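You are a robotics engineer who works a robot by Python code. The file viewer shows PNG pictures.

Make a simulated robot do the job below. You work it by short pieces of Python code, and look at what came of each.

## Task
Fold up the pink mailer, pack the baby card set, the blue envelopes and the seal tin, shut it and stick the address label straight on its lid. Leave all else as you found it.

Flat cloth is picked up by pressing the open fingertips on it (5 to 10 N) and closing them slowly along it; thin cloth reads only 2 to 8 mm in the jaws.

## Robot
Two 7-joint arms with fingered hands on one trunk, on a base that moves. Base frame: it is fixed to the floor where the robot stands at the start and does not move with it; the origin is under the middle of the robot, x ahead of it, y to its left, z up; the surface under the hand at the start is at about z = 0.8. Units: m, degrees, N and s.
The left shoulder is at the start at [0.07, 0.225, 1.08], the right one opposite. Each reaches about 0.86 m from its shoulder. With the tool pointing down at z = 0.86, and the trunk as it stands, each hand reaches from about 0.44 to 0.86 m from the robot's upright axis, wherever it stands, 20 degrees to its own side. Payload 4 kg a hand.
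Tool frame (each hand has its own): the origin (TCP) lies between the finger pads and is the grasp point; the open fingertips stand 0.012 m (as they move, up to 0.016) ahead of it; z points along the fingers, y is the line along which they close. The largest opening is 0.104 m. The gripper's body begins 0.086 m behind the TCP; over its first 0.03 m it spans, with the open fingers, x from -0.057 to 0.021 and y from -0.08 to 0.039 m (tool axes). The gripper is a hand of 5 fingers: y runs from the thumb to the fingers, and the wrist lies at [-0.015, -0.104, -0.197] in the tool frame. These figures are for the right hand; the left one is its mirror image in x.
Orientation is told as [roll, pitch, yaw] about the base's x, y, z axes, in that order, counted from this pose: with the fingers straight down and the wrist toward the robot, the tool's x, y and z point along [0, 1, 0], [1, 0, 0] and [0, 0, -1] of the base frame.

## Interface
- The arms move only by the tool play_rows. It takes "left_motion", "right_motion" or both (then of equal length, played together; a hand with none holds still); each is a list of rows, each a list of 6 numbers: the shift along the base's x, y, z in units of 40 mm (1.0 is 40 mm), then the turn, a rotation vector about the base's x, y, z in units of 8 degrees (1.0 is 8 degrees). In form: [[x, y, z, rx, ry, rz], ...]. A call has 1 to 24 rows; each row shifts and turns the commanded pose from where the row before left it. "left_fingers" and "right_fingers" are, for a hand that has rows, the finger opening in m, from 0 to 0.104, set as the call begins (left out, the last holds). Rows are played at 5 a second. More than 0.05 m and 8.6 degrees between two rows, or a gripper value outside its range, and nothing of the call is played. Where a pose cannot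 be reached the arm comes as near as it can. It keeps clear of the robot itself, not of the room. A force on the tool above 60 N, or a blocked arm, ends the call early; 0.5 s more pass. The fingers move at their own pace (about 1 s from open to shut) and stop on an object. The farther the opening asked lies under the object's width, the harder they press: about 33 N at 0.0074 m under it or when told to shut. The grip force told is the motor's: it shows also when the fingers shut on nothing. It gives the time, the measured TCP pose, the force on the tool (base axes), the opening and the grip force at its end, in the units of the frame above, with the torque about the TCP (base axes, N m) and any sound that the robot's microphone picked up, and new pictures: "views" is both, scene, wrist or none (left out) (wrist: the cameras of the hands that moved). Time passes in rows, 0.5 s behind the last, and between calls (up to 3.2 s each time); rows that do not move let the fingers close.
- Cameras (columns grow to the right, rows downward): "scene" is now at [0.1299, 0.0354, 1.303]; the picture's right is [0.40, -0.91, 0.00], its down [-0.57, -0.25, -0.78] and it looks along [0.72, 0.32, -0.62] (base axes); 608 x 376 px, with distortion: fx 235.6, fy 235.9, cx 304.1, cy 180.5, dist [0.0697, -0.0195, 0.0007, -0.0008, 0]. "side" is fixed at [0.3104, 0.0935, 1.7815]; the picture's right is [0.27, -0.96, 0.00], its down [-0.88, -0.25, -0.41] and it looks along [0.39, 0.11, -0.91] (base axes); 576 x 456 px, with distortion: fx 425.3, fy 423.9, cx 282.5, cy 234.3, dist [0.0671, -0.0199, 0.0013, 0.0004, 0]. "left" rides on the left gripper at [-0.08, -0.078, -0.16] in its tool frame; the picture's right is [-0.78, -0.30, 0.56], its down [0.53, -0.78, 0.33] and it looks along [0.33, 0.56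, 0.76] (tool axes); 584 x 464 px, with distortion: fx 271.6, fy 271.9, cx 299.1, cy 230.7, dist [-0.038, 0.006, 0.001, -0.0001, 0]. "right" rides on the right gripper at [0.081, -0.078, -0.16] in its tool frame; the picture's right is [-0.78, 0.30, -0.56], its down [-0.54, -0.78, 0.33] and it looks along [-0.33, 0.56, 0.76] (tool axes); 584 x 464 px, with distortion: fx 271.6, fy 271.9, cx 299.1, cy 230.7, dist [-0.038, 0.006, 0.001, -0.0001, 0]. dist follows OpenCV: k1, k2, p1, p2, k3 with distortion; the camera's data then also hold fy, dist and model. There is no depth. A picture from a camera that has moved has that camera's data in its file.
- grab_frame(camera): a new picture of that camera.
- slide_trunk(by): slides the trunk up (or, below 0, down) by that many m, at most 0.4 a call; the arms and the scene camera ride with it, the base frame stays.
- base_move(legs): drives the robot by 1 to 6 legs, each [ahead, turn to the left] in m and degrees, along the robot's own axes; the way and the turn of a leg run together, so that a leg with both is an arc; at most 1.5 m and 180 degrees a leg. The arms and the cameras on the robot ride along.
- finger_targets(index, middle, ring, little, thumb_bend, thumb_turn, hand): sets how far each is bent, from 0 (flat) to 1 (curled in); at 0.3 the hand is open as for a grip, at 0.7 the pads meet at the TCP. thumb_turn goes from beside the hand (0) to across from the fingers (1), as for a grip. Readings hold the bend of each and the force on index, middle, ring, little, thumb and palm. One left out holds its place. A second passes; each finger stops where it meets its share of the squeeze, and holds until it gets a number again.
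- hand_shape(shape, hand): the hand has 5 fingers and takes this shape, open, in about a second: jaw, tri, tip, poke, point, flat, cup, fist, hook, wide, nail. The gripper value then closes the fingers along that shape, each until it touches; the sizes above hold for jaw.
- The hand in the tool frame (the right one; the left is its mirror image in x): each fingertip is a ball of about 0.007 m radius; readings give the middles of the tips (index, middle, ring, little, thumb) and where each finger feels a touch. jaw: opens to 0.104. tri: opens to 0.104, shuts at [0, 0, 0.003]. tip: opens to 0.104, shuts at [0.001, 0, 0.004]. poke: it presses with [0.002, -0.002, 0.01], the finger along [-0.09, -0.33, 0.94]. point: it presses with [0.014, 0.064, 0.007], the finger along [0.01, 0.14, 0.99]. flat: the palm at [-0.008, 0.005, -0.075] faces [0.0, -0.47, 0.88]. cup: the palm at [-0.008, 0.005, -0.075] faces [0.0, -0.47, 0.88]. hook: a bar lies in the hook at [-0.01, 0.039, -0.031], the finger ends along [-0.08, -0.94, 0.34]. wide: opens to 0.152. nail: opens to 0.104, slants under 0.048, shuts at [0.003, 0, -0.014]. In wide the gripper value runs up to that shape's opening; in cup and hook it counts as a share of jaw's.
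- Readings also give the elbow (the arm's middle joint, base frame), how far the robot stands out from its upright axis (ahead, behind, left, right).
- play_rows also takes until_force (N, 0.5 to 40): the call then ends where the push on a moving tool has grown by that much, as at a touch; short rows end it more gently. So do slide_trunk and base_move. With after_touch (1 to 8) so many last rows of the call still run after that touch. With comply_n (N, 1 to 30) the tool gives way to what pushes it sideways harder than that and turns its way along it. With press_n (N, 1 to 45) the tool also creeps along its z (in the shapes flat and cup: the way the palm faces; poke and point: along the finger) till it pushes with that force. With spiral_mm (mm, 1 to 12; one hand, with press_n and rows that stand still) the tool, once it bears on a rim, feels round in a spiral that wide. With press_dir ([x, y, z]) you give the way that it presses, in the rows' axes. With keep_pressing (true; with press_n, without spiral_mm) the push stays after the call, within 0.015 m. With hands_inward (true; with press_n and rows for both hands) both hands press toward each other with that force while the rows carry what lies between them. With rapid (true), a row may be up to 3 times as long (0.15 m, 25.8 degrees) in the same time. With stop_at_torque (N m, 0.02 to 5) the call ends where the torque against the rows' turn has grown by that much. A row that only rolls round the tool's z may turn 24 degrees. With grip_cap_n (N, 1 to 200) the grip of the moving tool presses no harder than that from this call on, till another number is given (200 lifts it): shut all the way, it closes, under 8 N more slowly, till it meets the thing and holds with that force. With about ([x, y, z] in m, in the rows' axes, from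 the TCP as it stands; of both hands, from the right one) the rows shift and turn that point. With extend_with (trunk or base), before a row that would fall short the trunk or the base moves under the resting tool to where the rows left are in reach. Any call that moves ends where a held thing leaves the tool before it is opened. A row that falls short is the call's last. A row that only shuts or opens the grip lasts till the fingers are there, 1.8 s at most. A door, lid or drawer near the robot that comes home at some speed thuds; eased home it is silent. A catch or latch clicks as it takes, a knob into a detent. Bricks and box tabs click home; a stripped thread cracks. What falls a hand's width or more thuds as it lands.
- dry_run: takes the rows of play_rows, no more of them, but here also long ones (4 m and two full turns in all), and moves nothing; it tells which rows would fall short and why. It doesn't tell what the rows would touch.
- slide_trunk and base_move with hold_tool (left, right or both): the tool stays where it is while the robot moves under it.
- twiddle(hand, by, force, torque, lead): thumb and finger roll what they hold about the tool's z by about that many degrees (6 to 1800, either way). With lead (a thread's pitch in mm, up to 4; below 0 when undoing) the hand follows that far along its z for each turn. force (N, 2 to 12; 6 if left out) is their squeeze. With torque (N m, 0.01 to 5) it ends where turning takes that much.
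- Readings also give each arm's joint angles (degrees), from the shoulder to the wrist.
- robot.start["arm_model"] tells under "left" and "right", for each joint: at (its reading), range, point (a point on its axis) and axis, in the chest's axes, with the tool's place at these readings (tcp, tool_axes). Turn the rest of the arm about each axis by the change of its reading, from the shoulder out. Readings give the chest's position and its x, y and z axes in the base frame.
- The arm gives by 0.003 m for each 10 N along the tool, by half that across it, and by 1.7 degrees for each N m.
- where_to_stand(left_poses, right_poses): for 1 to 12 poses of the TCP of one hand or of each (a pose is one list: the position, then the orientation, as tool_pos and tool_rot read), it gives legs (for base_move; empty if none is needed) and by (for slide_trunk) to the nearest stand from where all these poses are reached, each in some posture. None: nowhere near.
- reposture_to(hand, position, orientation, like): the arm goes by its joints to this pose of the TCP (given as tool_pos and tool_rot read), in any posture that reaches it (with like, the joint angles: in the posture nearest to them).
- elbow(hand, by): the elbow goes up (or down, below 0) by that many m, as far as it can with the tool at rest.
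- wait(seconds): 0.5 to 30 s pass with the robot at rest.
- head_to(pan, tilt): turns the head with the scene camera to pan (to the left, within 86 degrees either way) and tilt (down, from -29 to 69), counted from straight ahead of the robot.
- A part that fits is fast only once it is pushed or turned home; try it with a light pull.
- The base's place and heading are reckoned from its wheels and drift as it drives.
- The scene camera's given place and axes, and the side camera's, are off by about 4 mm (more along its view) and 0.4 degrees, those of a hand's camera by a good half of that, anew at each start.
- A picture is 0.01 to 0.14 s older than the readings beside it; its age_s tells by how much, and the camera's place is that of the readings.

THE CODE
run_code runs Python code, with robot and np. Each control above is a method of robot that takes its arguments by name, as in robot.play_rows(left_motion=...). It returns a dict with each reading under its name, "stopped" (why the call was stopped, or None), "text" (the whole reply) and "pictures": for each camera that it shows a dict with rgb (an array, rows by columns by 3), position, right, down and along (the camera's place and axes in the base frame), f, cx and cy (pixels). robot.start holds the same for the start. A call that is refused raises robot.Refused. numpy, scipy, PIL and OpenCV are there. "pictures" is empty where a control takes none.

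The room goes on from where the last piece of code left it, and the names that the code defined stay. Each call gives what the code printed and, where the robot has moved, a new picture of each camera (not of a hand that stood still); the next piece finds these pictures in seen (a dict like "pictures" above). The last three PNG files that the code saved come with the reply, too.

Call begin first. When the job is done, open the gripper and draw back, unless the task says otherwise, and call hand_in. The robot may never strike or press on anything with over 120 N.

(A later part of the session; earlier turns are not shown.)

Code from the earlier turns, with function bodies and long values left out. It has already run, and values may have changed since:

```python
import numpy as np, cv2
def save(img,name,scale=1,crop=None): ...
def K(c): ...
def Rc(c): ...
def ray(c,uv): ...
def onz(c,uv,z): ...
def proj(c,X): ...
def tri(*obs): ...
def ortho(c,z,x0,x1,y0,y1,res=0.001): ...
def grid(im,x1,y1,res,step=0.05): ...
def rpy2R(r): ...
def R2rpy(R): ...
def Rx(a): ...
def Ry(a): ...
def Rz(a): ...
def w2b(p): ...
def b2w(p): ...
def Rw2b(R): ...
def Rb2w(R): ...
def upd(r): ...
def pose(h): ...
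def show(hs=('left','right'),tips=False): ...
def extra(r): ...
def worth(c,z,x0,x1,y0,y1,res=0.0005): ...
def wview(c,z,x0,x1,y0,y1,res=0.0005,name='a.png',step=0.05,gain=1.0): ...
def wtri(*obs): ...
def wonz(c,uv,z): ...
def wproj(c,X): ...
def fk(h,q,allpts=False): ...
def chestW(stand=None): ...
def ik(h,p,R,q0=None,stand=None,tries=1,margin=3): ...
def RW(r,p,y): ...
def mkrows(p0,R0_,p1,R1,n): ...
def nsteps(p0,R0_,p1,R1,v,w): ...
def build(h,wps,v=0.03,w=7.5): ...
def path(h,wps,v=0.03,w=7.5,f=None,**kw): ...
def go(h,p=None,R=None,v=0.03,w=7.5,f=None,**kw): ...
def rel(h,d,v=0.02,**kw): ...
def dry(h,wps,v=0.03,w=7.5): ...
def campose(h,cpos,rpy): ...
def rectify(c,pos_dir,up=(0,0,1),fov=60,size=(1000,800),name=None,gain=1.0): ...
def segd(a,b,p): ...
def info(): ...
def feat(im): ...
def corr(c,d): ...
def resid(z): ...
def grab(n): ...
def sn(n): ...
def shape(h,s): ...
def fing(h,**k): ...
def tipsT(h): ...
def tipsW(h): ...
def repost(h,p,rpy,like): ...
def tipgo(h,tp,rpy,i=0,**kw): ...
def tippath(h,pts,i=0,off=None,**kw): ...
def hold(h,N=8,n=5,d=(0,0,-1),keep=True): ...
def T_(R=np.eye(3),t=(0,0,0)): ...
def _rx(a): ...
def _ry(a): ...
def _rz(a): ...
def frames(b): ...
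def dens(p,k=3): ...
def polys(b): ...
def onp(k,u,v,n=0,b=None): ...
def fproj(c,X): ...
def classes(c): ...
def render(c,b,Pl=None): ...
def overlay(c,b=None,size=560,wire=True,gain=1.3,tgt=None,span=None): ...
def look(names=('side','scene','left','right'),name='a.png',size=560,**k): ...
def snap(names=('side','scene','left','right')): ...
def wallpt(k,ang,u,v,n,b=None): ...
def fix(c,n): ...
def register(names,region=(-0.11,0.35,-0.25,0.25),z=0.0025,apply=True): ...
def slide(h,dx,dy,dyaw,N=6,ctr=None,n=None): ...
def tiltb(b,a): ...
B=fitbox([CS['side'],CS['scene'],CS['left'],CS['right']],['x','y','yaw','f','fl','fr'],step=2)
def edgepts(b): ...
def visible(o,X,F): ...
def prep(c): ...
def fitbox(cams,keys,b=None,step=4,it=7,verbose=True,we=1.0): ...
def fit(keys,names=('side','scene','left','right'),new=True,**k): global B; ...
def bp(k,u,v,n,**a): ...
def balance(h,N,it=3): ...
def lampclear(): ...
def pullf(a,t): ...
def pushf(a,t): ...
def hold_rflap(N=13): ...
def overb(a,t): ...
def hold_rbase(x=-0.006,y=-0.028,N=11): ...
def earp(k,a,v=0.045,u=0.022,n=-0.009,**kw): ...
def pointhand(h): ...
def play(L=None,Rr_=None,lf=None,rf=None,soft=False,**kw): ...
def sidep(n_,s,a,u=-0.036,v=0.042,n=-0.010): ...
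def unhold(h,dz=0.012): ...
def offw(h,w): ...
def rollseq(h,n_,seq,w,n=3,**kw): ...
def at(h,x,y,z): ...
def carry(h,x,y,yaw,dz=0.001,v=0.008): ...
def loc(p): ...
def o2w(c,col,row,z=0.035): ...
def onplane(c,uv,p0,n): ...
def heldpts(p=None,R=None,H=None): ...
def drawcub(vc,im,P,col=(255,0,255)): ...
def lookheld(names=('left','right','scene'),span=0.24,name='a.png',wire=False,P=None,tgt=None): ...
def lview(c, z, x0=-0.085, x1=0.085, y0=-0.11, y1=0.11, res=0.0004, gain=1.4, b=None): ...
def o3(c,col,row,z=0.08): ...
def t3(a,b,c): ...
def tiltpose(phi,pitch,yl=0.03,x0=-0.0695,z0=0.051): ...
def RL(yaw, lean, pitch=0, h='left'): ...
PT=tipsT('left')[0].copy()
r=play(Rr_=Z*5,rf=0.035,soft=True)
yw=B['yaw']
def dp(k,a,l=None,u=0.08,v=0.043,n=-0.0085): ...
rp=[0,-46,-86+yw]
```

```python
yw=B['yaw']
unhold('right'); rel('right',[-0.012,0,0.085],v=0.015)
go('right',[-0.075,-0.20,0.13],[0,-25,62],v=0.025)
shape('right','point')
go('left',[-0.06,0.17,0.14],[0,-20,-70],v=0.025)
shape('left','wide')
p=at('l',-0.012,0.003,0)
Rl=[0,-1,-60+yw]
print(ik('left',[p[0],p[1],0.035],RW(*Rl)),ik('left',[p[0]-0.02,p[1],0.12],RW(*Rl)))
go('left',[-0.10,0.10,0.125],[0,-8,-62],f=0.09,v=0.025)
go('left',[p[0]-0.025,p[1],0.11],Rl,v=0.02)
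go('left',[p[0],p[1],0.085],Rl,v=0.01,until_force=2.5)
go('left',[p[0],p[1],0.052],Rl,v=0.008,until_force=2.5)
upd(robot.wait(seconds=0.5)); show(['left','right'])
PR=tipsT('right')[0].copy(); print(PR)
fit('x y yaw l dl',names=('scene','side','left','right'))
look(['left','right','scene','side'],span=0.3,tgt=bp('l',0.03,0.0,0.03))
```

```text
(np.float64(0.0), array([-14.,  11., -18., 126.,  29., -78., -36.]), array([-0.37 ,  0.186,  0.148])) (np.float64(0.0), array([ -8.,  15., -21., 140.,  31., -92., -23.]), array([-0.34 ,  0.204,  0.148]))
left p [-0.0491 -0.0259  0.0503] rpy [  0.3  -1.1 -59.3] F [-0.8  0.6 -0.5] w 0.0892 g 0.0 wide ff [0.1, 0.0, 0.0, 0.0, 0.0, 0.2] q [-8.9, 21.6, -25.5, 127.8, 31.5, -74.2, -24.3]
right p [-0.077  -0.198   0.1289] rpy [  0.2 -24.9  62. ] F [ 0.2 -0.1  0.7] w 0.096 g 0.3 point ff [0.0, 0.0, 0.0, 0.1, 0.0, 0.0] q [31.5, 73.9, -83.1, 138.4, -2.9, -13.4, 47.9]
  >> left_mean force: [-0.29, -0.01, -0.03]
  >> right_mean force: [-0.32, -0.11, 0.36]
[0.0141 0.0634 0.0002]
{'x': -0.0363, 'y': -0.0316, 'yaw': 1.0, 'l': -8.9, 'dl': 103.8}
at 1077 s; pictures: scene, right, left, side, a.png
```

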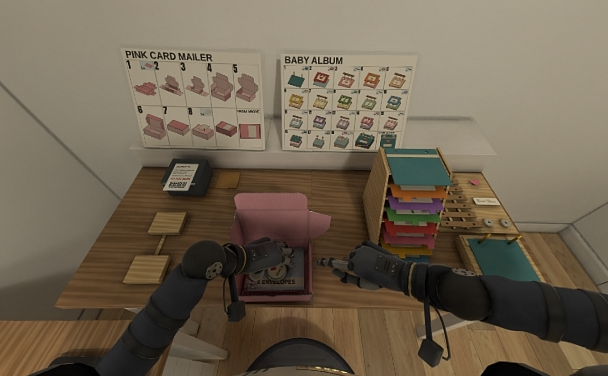

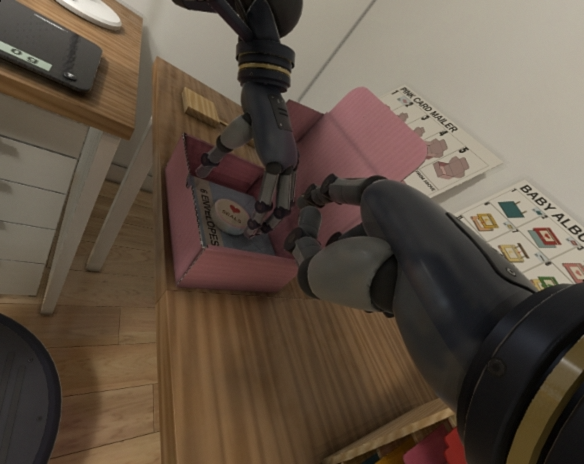

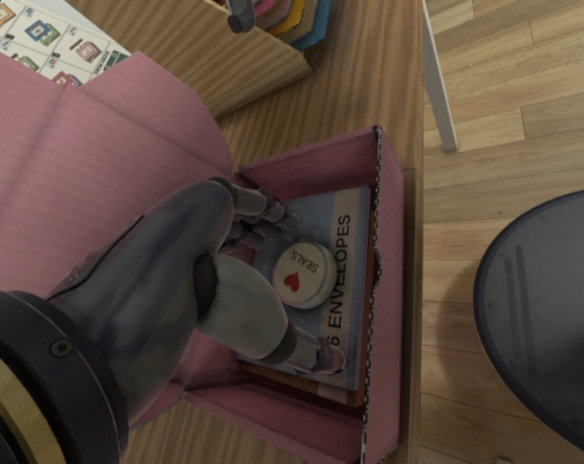

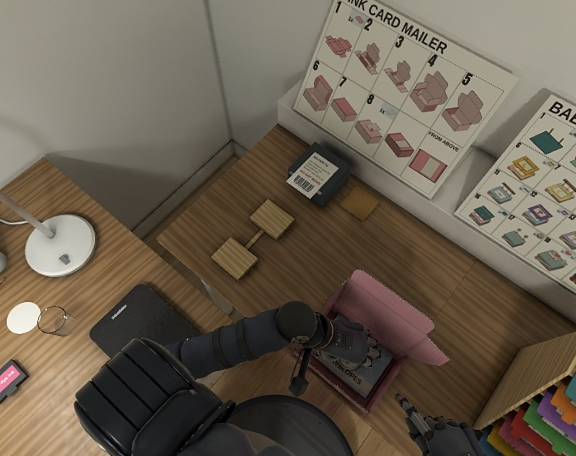

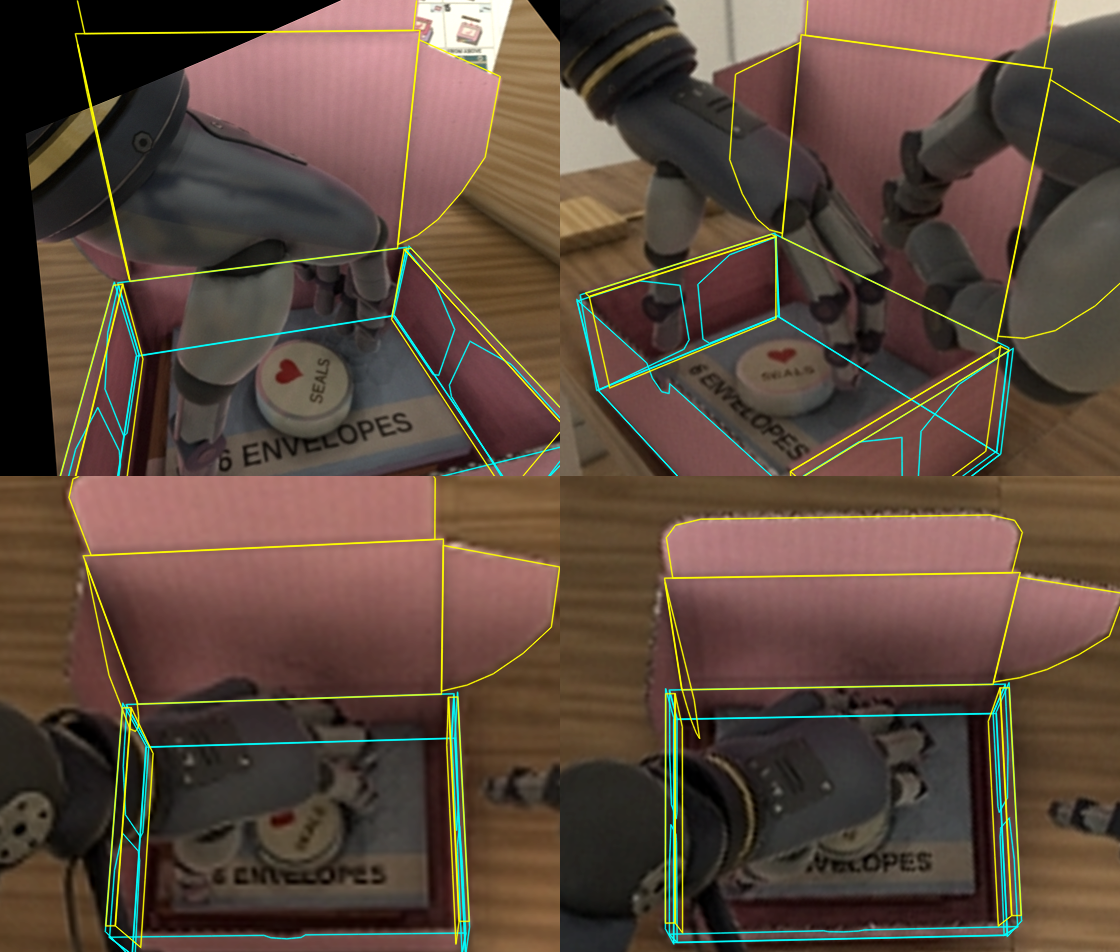

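```python
B.update(dl=83,y=-0.0298,x=-0.0365)
rel('left',[0.002,0,-0.025],v=0.003,until_force=3); hold('left',13); balance('left',13)
show(['left'])
rq=[0,-42,66+yw]; R=RW(*rq)
for tp in [dp('r',0,v=0.075,n=-0.022),dp('r',0),dp('r',60,7),dp('r',115,0)]: print(tp.round(3),(tp-R@PR).round(3),ik('right',tp-R@PR,R))
tippath('right',[(at('r',0.0,-0.168,0.155),rq)],off=PR,v=0.02)
tippath('right',[(dp('r',0,v=0.078,n=-0.022),rq)],off=PR,v=0.012,until_force=3)
upd(robot.wait(seconds=0.5)); show(['right'])
snap(); look(['left','right','scene','side'],span=0.42,tgt=dp('r',0,v=0.13))
```

```text
bal [0.0, 7.1, 0.0, 0.1, 6.6, 0.0] [  0.5  -1.4 -59.3]
left p [-0.0464 -0.0268  0.0349] rpy [  0.5  -1.4 -59.3] F [-1.1  1.2 13.7] w 0.0886 g 0.2 wide ff [0.0, 7.1, 0.0, 0.1, 6.6, 0.0] q [-9.4, 21.9, -25.9, 125.1, 31.6, -70.8, -25.8]
  >> left_mean force: [0.07, 0.13, 11.35]
  >> left_still pressing with: 13
  >> left_touch: [-, [0.0076, 0.0526, 0.0117], -, -, [-0.0035, -0.0599, 0.0083]]
  >> right_mean force: [-0.16, -0.15, -0.09]
  >> left joints allow a turn about the tool's z of: [250.0, -50.0]
[ 0.067 -0.19   0.142] [ 0.061 -0.239  0.1  ] (np.float64(0.0), array([ 34.,  64., -75., 102.,   3.,  28.,  46.]), array([-0.211, -0.61 ,  0.337]))
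[ 0.053 -0.158  0.144] [ 0.047 -0.207  0.102] (np.float64(0.0), array([ 32.,  62., -74., 106.,   2.,  22.,  45.]), array([-0.211, -0.604,  0.325]))
[-0.011 -0.145  0.142] [-0.016 -0.194  0.1  ] (np.float64(0.0), array([ 17.,  64., -66., 115.,   5.,  17.,  35.]), array([-0.251, -0.613,  0.32 ]))
[-0.012 -0.106  0.146] [-0.017 -0.155  0.104] (np.float64(0.0), array([ 18.,  59., -66., 117.,  -1.,  10.,  39.]), array([-0.242, -0.596,  0.296]))
right p [ 0.0612 -0.2407  0.1002] rpy [  0.  -41.9  66.8] F [ 0.2  1.3 -0.2] w 0.096 g 0.0 point ff [0.0, 0.0, 0.0, 0.1, 0.1, 0.2] q [19.2, 60.6, -55.3, 101.7, -18.3, 29.1, 63.2]
  >> left_mean force: [0.16, 0.77, 13.7]
  >> left_still pressing with: 13
  >> left_touch: [-, [0.0077, 0.052, 0.0116], -, -, [-0.0024, -0.0596, 0.0094]]
  >> right_mean force: [0.03, 0.61, -0.17]
at 1087 s; pictures: scene, right, left, side, a.png
```

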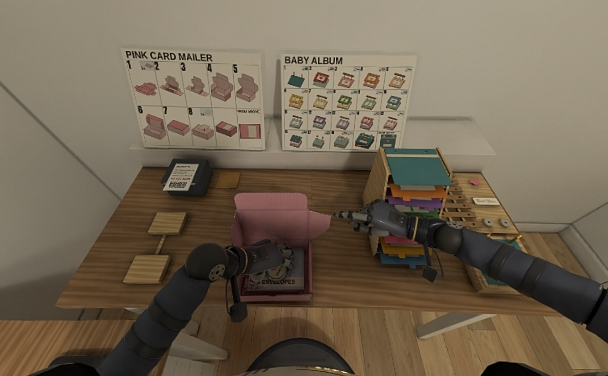

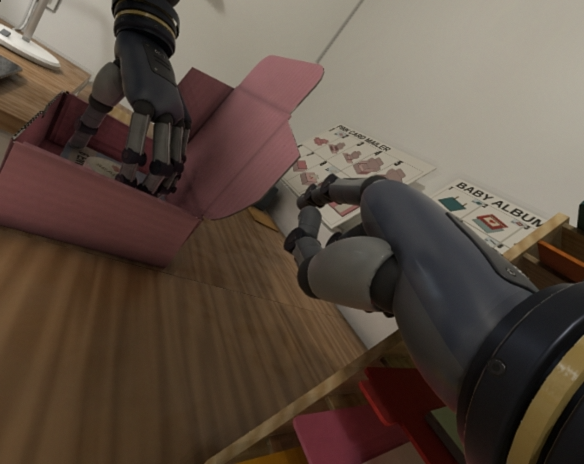

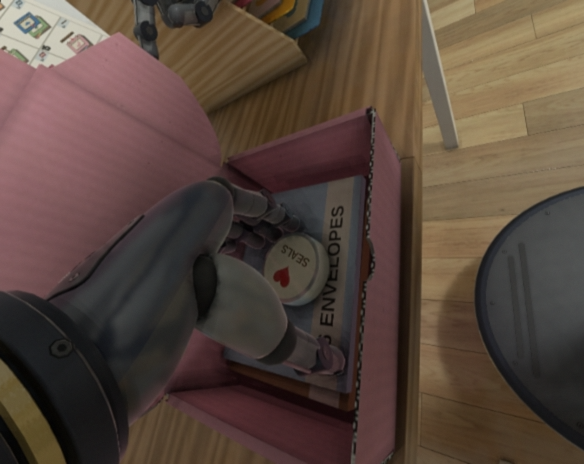

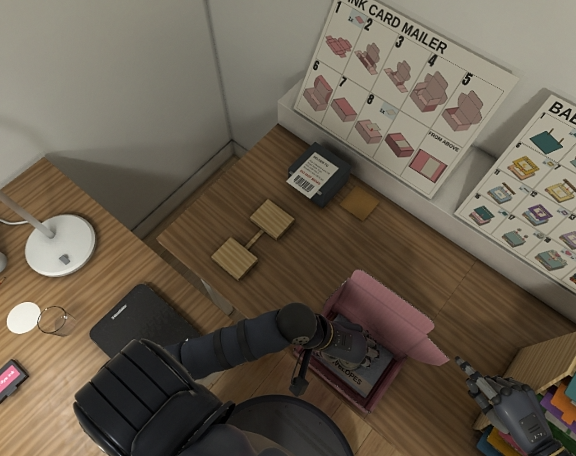

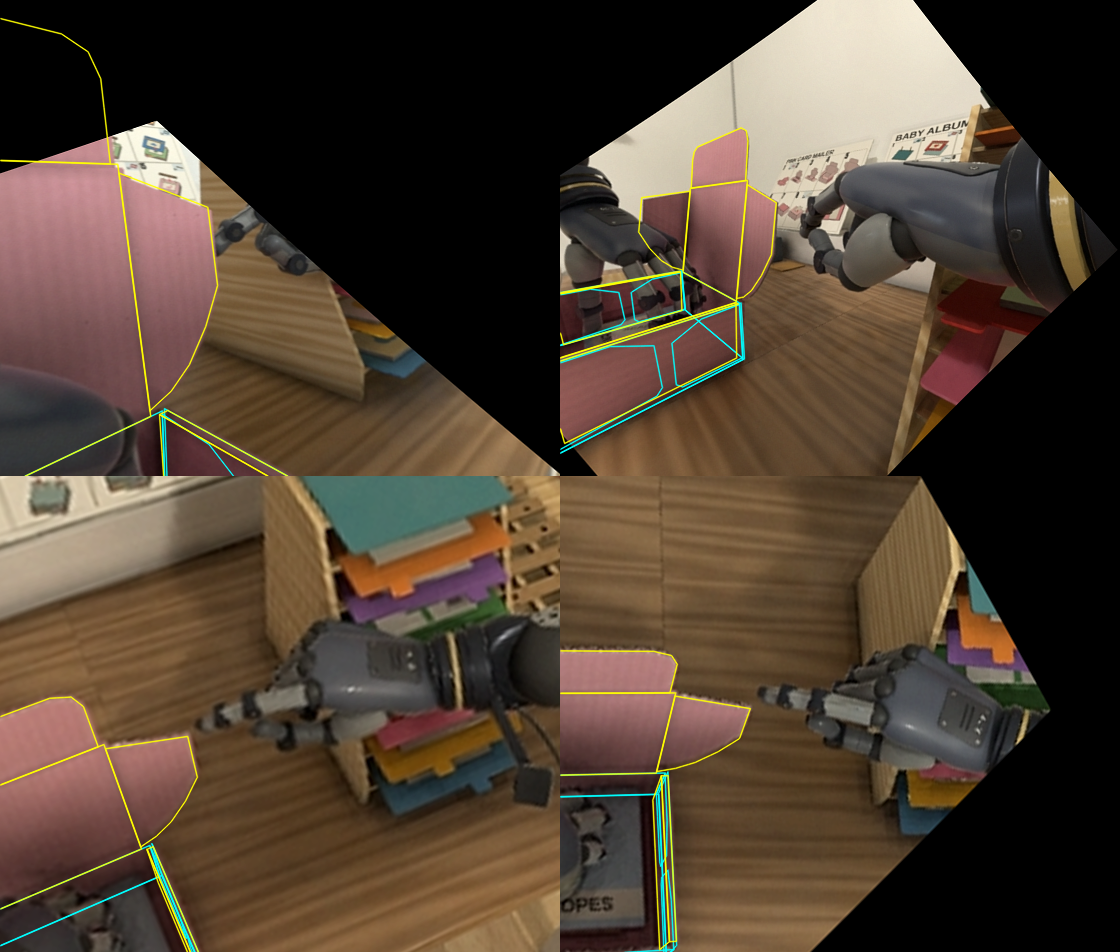

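```python
tippath('right',[(dp('r',0,n=-0.020),rq)],off=PR,v=0.01)
tippath('right',[(dp('r',a,l),rq,2) for a,l in [(4,-8),(12,-2),(22,4),(34,8),(46,9),(58,9)]],off=PR)
upd(robot.wait(seconds=0.5)); show(['left','right'])
B['dr']=55;B['l']=9
fit('x y yaw l dr',names=('scene','side','left','right'))
print('tip in flap frame',(np.linalg.inv(frames(B)['dr'])@np.r_[tipsW('right')[0],1])[:3].round(4))
look(['left','right','scene','side'],span=0.3,tgt=bp('l',0.07,-0.04,0.02))
```

```text
left p [-0.0465 -0.0273  0.0347] rpy [  0.4  -1.  -59.3] F [ 0.5  1.1 13.7] w 0.089 g 1.5 wide ff [0.0, 4.8, 0.1, 0.0, 8.5, 0.1] q [-9.3, 21.8, -26.0, 125.1, 31.3, -71.2, -25.5]
right p [-0.0165 -0.1966  0.098 ] rpy [  0.4 -42.3  65.8] F [ 1.7 -1.6 -0.4] w 0.0001 g 0.1 point ff [1.9, 0.1, 0.1, 0.1, 0.0, 0.0] q [4.9, 61.1, -51.0, 115.3, -16.7, 18.4, 53.9]
  >> left_mean force: [0.1, 0.12, 13.58]
  >> left_still pressing with: 13
  >> left_touch: [-, [0.0075, 0.0509, 0.0107], -, -, [-0.0033, -0.0587, 0.0095]]
  >> right_mean force: [0.22, -2.23, -0.33]
  >> right_touch: [[0.0188, 0.0667, 0.0052], -, -, -, -]
{'x': -0.0365, 'y': -0.0313, 'yaw': 1.0, 'l': 19.9, 'dr': 38.0}
tip in flap frame [ 0.083  -0.0329 -0.0074]
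at 1092 s; pictures: scene, right, side, a.png
```

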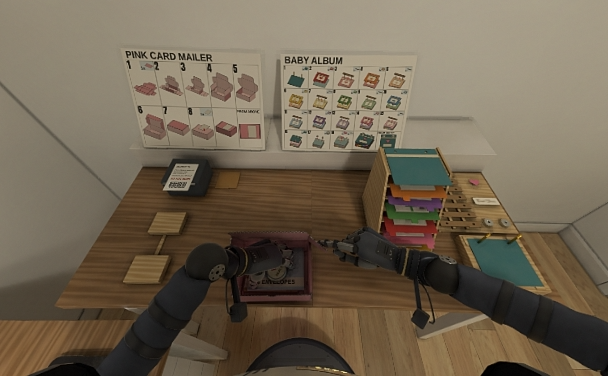

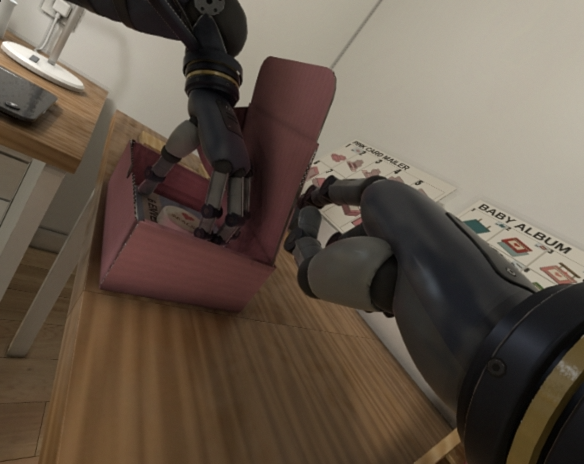

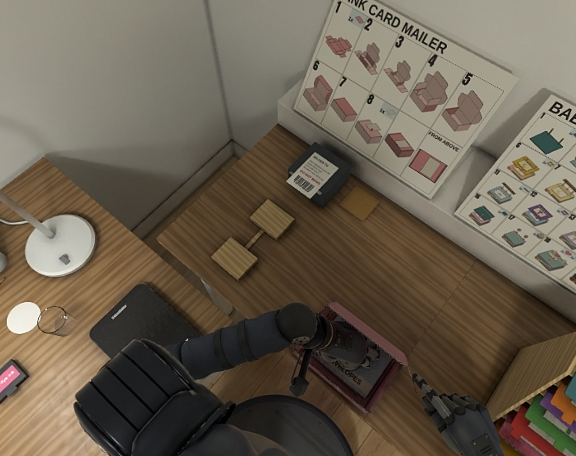

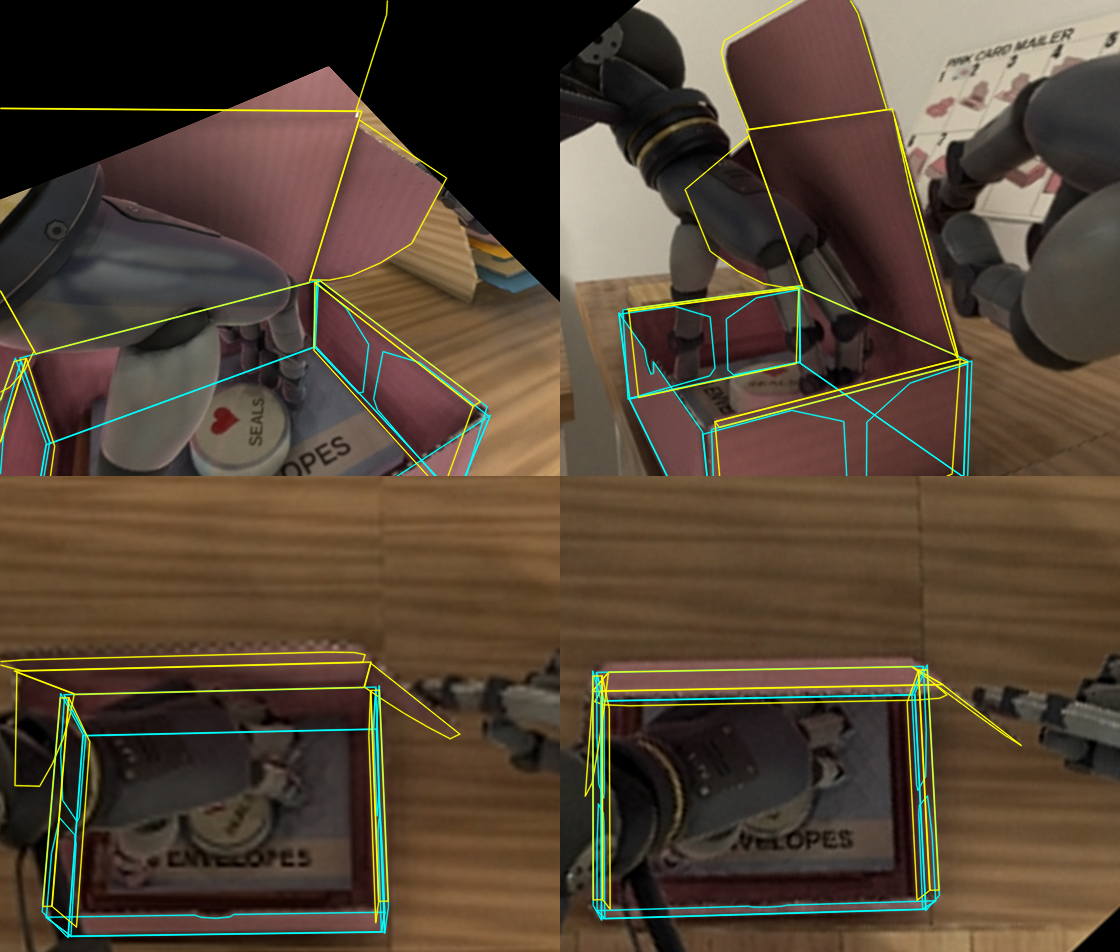

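```python
B['y']=-0.0305
tippath('right',[(dp('r',a,l,v=v),rq,2) for a,l,v in [(42,19,0.039),(54,19,0.042),(66,18,0.042),(78,17,0.042),(90,14,0.041)]],off=PR)
upd(robot.wait(seconds=0.5)); show(['left','right'])
B['dr']=88;B['l']=14
fit('l dr',names=('scene','side','left','right'))
print('tip in flap frame',(np.linalg.inv(frames(B)['dr'])@np.r_[tipsW('right')[0],1])[:3].round(4))
look(['left','right','scene','side'],span=0.3,tgt=bp('l',0.07,-0.04,0.02))
```

```text
left p [-0.0468 -0.0272  0.0346] rpy [  0.4  -1.  -59.3] F [-0.8 -0.  13.8] w 0.089 g 0.8 wide ff [0.1, 4.7, 0.0, 0.0, 8.4, 0.0] q [-9.3, 21.8, -26.1, 125.1, 31.3, -71.2, -25.5]
right p [-0.0344 -0.1745  0.0924] rpy [ -0.5 -41.9  67.5] F [ 0.5 -0.6  0.3] w 0.0961 g 0.1 point ff [0.5, 0.1, 0.0, 0.1, 0.2, 0.1] q [4.8, 59.3, -53.9, 117.3, -18.8, 14.7, 52.4]
  >> left_mean force: [-0.45, -0.46, 12.97]
  >> left_still pressing with: 13
  >> left_touch: [-, [0.0073, 0.0505, 0.0114], -, -, [-0.0019, -0.0593, 0.0086]]
  >> right_mean force: [0.17, -0.31, 0.37]
  >> right_touch: [[0.0184, 0.0691, 0.0047], -, -, -, -]
{'l': 6.5, 'dr': 92.9}
tip in flap frame [ 0.0757 -0.0523 -0.0122]
at 1095 s; pictures: scene, right, side, a.png
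```

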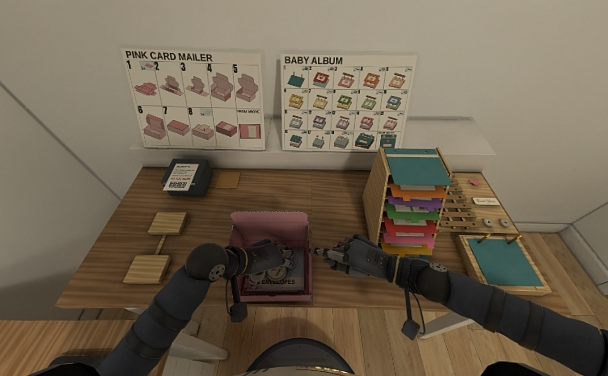

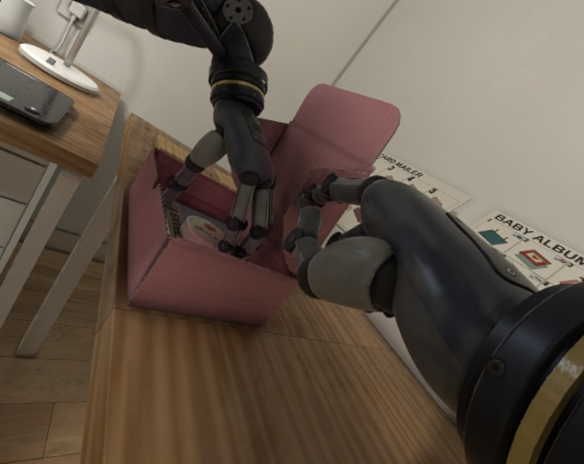

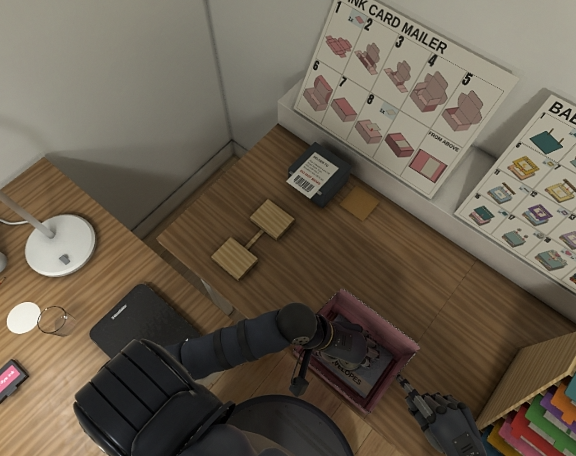

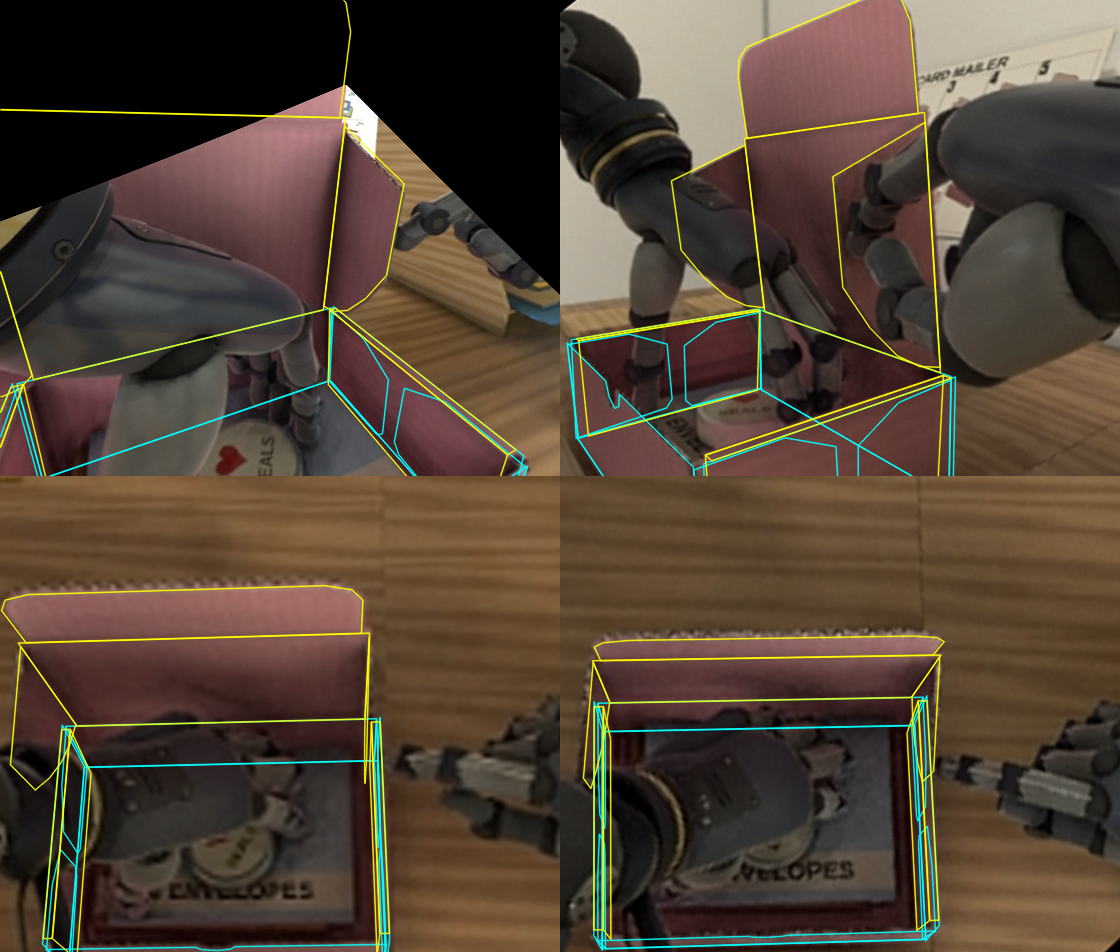

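```python
tippath('right',[(dp('r',a,l,v=v),rq,3) for a,l,v in [(92,3,0.041),(103,0,0.040),(115,-2,0.040)]],off=PR)
upd(robot.wait(seconds=0.5)); show(['left','right'])
B['dr']=113;B['l']=-2
fit('l dr',names=('scene','side','left','right'))
print('tip in flap frame',(np.linalg.inv(frames(B)['dr'])@np.r_[tipsW('right')[0],1])[:3].round(4))
look(['left','right','scene','side'],span=0.3,tgt=bp('l',0.07,-0.04,0.02))
upd(robot.wait(seconds=4.5))
tippath('right',[(dp('r',a,l,v=0.041),rq,3) for a,l in [(100,-2),(80,-2)]],off=PR)
rel('right',[-0.015,-0.035,0],v=0.012)
upd(robot.wait(seconds=1.0))
B['dr']=87;B['l']=-3
fit('l dr',names=('scene','side','left','right'))
look(['left','right','scene','side'],span=0.3,tgt=bp('l',0.07,-0.04,0.02),name='b.png')
```

```text
left p [-0.0468 -0.0272  0.0346] rpy [  0.4  -1.  -59.3] F [-0.9  0.9 13.3] w 0.089 g 0.7 wide ff [0.1, 4.7, 0.0, 0.1, 8.3, 0.1] q [-9.3, 21.8, -26.1, 125.1, 31.3, -71.2, -25.5]
right p [-0.0108 -0.1562  0.1051] rpy [  0.2 -42.1  66.4] F [ 0.4 -0.9  0. ] w 0.0 g 0.0 point ff [0.9, 0.0, 0.0, 0.1, 0.1, 0.0] q [13.2, 57.5, -59.5, 117.0, -19.4, 11.3, 57.1]
  >> left_mean force: [0.27, 0.44, 13.51]
  >> left_still pressing with: 13
  >> left_touch: [-, [0.0083, 0.051, 0.0111], -, -, [-0.0025, -0.0586, 0.0089]]
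  >> right_mean force: [-0.24, -0.32, -0.1]
  >> right_touch: [[0.0097, 0.0696, 0.0051], -, -, -, -]
{'l': -7.1, 'dr': 112.6}
tip in flap frame [ 0.0758 -0.0461 -0.009 ]
{'l': -2.3, 'dr': 85.8}
at 1106 s; pictures: scene, right, side, a.png, b.png
```

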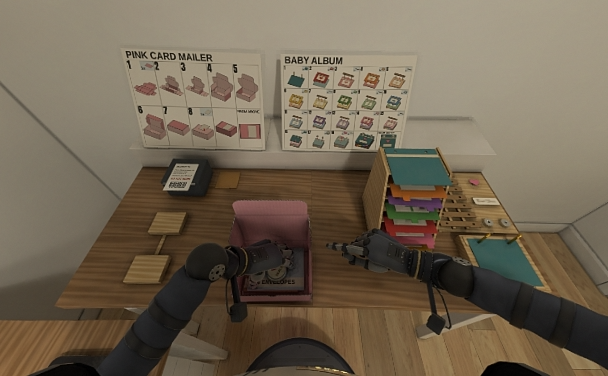

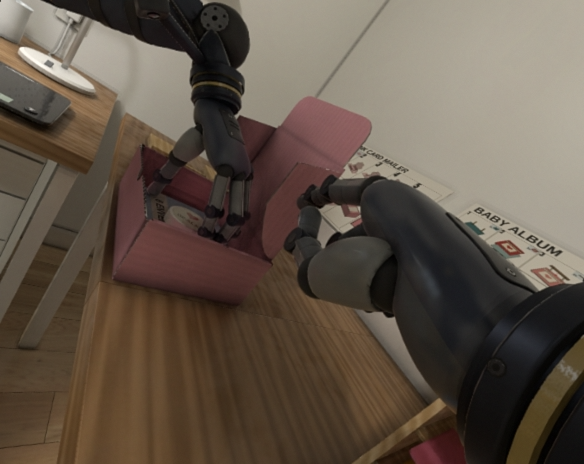

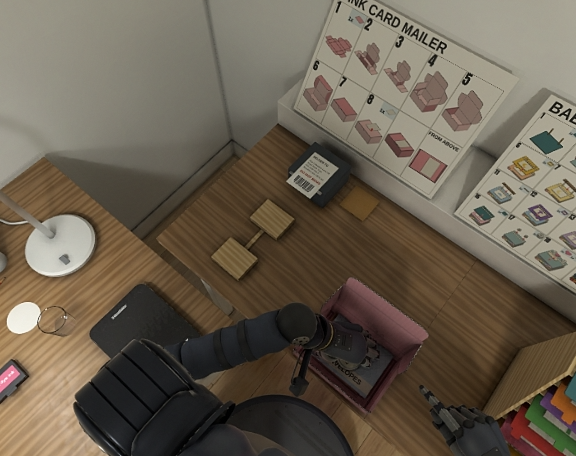

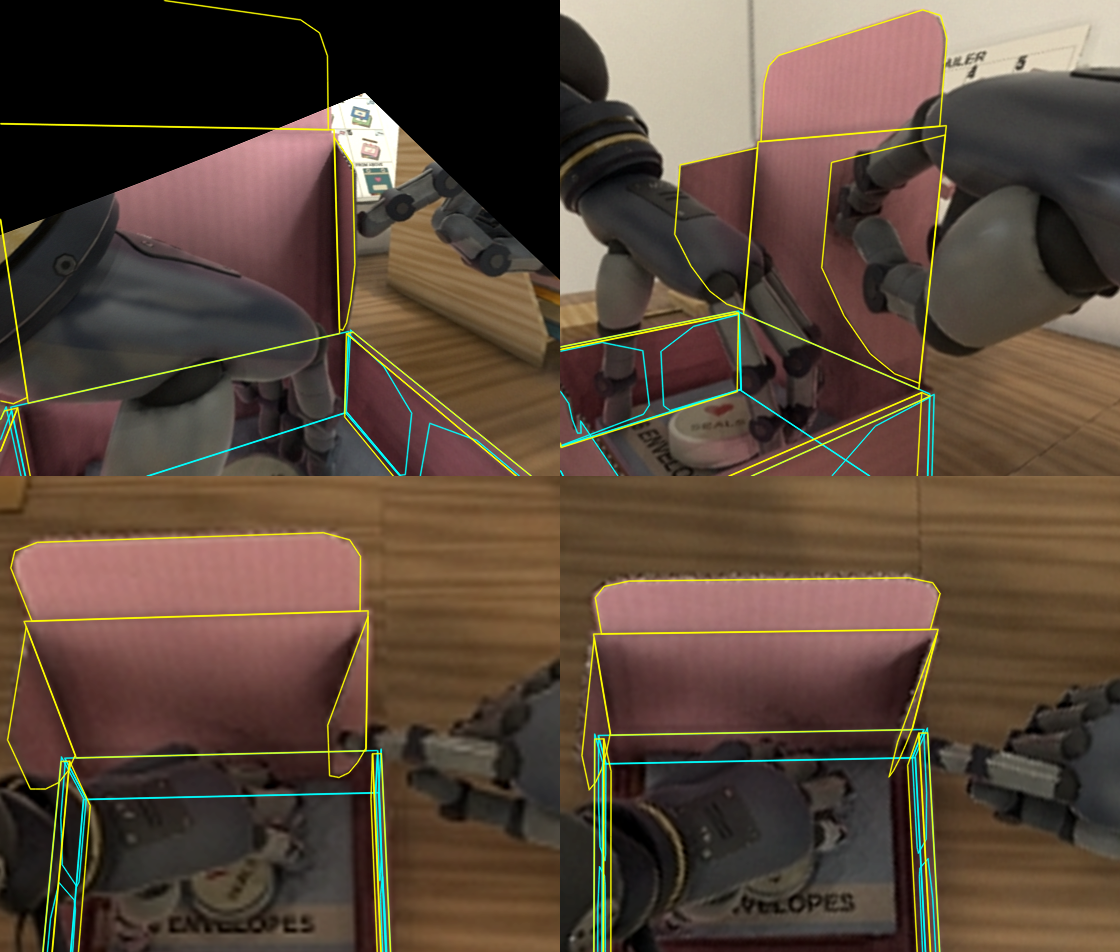

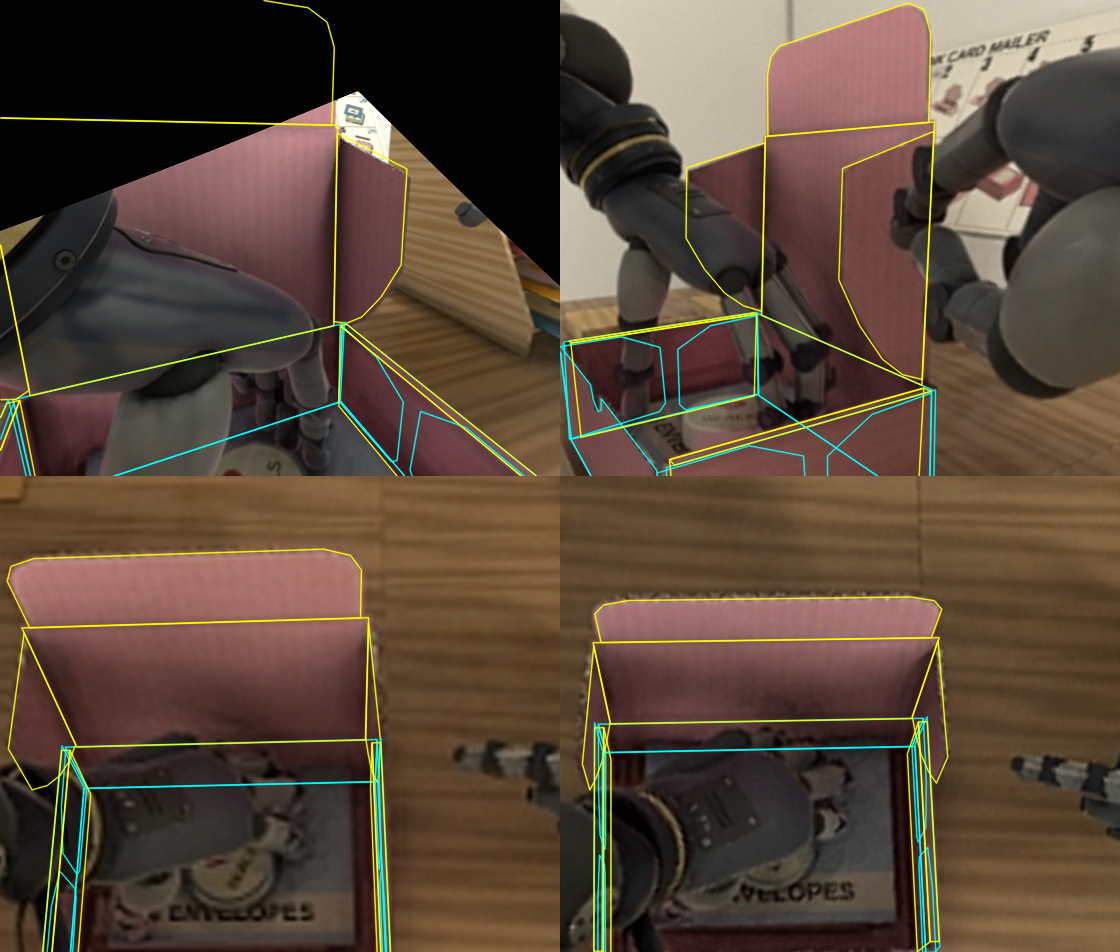

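```python
unhold('left'); rel('left',[-0.012,0,0.05],v=0.012)
go('left',[-0.085,0.03,0.125],None,v=0.015)
go('left',[-0.06,0.20,0.14],[0,-10,-70],v=0.025)
go('left',[0.05,0.24,0.14],[0,-15,-80],v=0.025)
shape('right','tri')
go('right',[0.0,-0.2,0.22],[0,-15,45],v=0.025,f=0.035)
upd(robot.wait(seconds=0.5))
B['l']=-3
fit('x y yaw l t dl dr',names=('scene','side','left','right')); Bsave=dict(B)
r=upd(robot.base_move(legs=[[-0.11,0]])); print(r['stopped']); info()
upd(robot.wait(seconds=1))
for nm in [('side',),('scene',),('left','right')]:
    B.update(Bsave); fit('x y yaw',names=nm)
B.update(Bsave)
snap(); look(['side','scene','left','right'],span=0.34)
```

```text
left p [0.0506 0.2394 0.1399] rpy [ -0.  -14.9 -80.6] F [ 0.7 -0.1 -0.1] w 0.0907 g 0.1 wide ff [0.1, 0.0, 0.0, 0.0, 0.0, 0.0] q [7.2, 49.5, 1.8, 92.6, 100.5, -88.6, -75.8]
right p [-0.0008 -0.2023  0.2067] rpy [  0.7 -17.7  47.4] F [ 0.9  0.1 -0.1] w 0.0343 g 0.0 tri ff [0.0, 0.0, 0.0, 0.0, 0.1, 0.0] q [68.7, 69.6, -96.0, 143.8, 23.5, -37.5, 53.1]
  >> right hand out of reach, approached as far as the arm can: row 5 (row 5: joint 4 at its end (1 is at the shoulder); short by 0.013 m and 4.0 degrees)
  >> right joints allow a turn about the tool's z of: [0.0, -20.0]
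chest [-0.3799 -0.0991  0.4702] head 0.5 elbows [-0.267  0.378  0.258] [-0.184 -0.626  0.421]
lamp clearance 0.294
Traceback (most recent call last):
  File "code165", line 6, in <module>
    go('right',[0.0,-0.2,0.22],[0,-15,45],v=0.025,f=0.035)
    ~~^^^^^^^^^^^^^^^^^^^^^^^^^^^^^^^^^^^^^^^^^^^^^^^^^^^^
  File "code8", line 28, in go
    def go(h,p=None,R=None,v=0.03,w=7.5,f=None,**kw): return path(h,[(p,R)],v,w,f,**kw)
                                                             ~~~~^^^^^^^^^^^^^^^^^^^^^^
  File "code8", line 27, in path
    return play(L=rows,lf=f,**kw) if h=='left' else play(Rr_=rows,rf=f,**kw)
                                                    ~~~~^^^^^^^^^^^^^^^^^^^^
  File "code64", line 17, in play
    show(); info(); raise RuntimeError('move fell short')
                    ^^^^^^^^^^^^^^^^^^^^^^^^^^^^^^^^^^^^^
RuntimeError: move fell short
at 1117 s; pictures: scene, right, left, side
```

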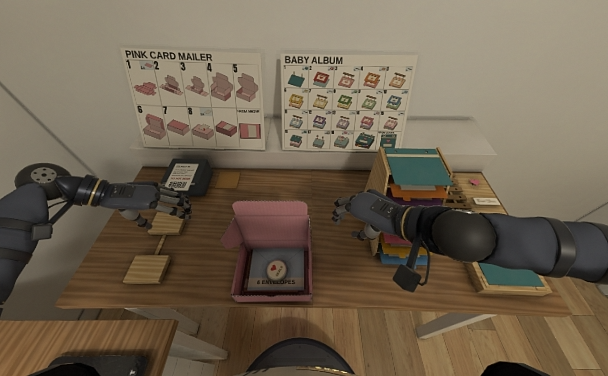

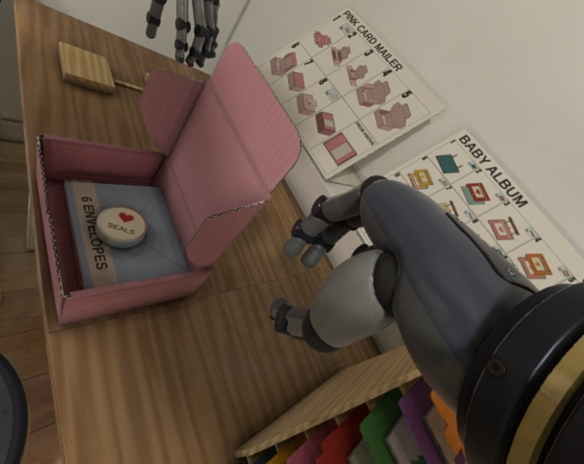

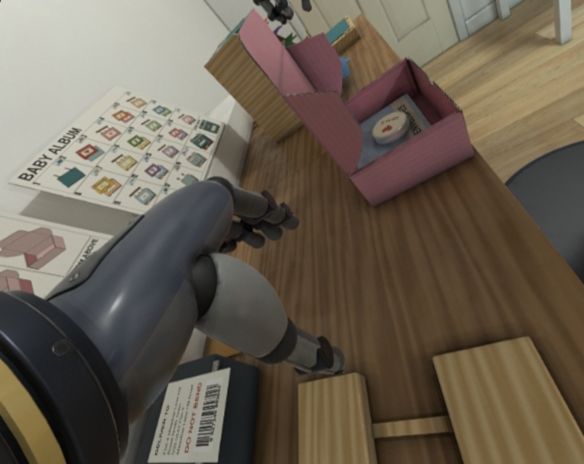

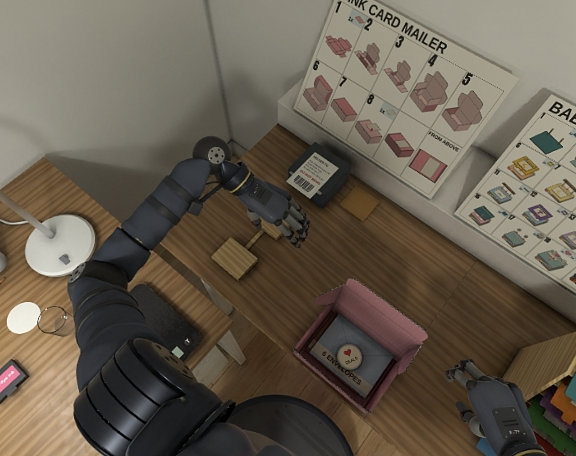

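```python
B['l']=-3
fit('x y yaw l t dl dr',names=('scene','side','left','right')); Bsave=dict(B)
for nm in [('side',),('scene',),('left','right')]:
    B.update(Bsave); fit('x y yaw',names=nm)
r=upd(robot.base_move(legs=[[-0.11,0]])); print(r['stopped']); info()
upd(robot.wait(seconds=1))
for nm in [('side',),('scene',),('left','right')]:
    B.update(Bsave); fit('x y yaw',names=nm)
B.update(Bsave)
snap(); look(['side','scene','left','right'],span=0.34)
```

```text
{'x': -0.0368, 'y': -0.0313, 'yaw': 0.3, 'l': -2.6, 't': 4.3, 'dl': 60.7, 'dr': 86.1}
{'x': -0.0354, 'y': -0.03, 'yaw': 0.1}
{'x': -0.0366, 'y': -0.0308, 'yaw': 0.0}
{'x': -0.0374, 'y': -0.0314, 'yaw': 0.0}
None
chest [-0.4893 -0.1003  0.469 ] head 0.7 elbows [-0.376  0.376  0.26 ] [-0.288 -0.626  0.418]
lamp clearance 0.191
{'x': -0.0362, 'y': -0.0299, 'yaw': 0.3}
{'x': -0.0347, 'y': -0.0309, 'yaw': 1.2}
{'x': -0.0346, 'y': -0.0311, 'yaw': 1.0}
at 1120 s; pictures: scene, right, left, side, a.png
```

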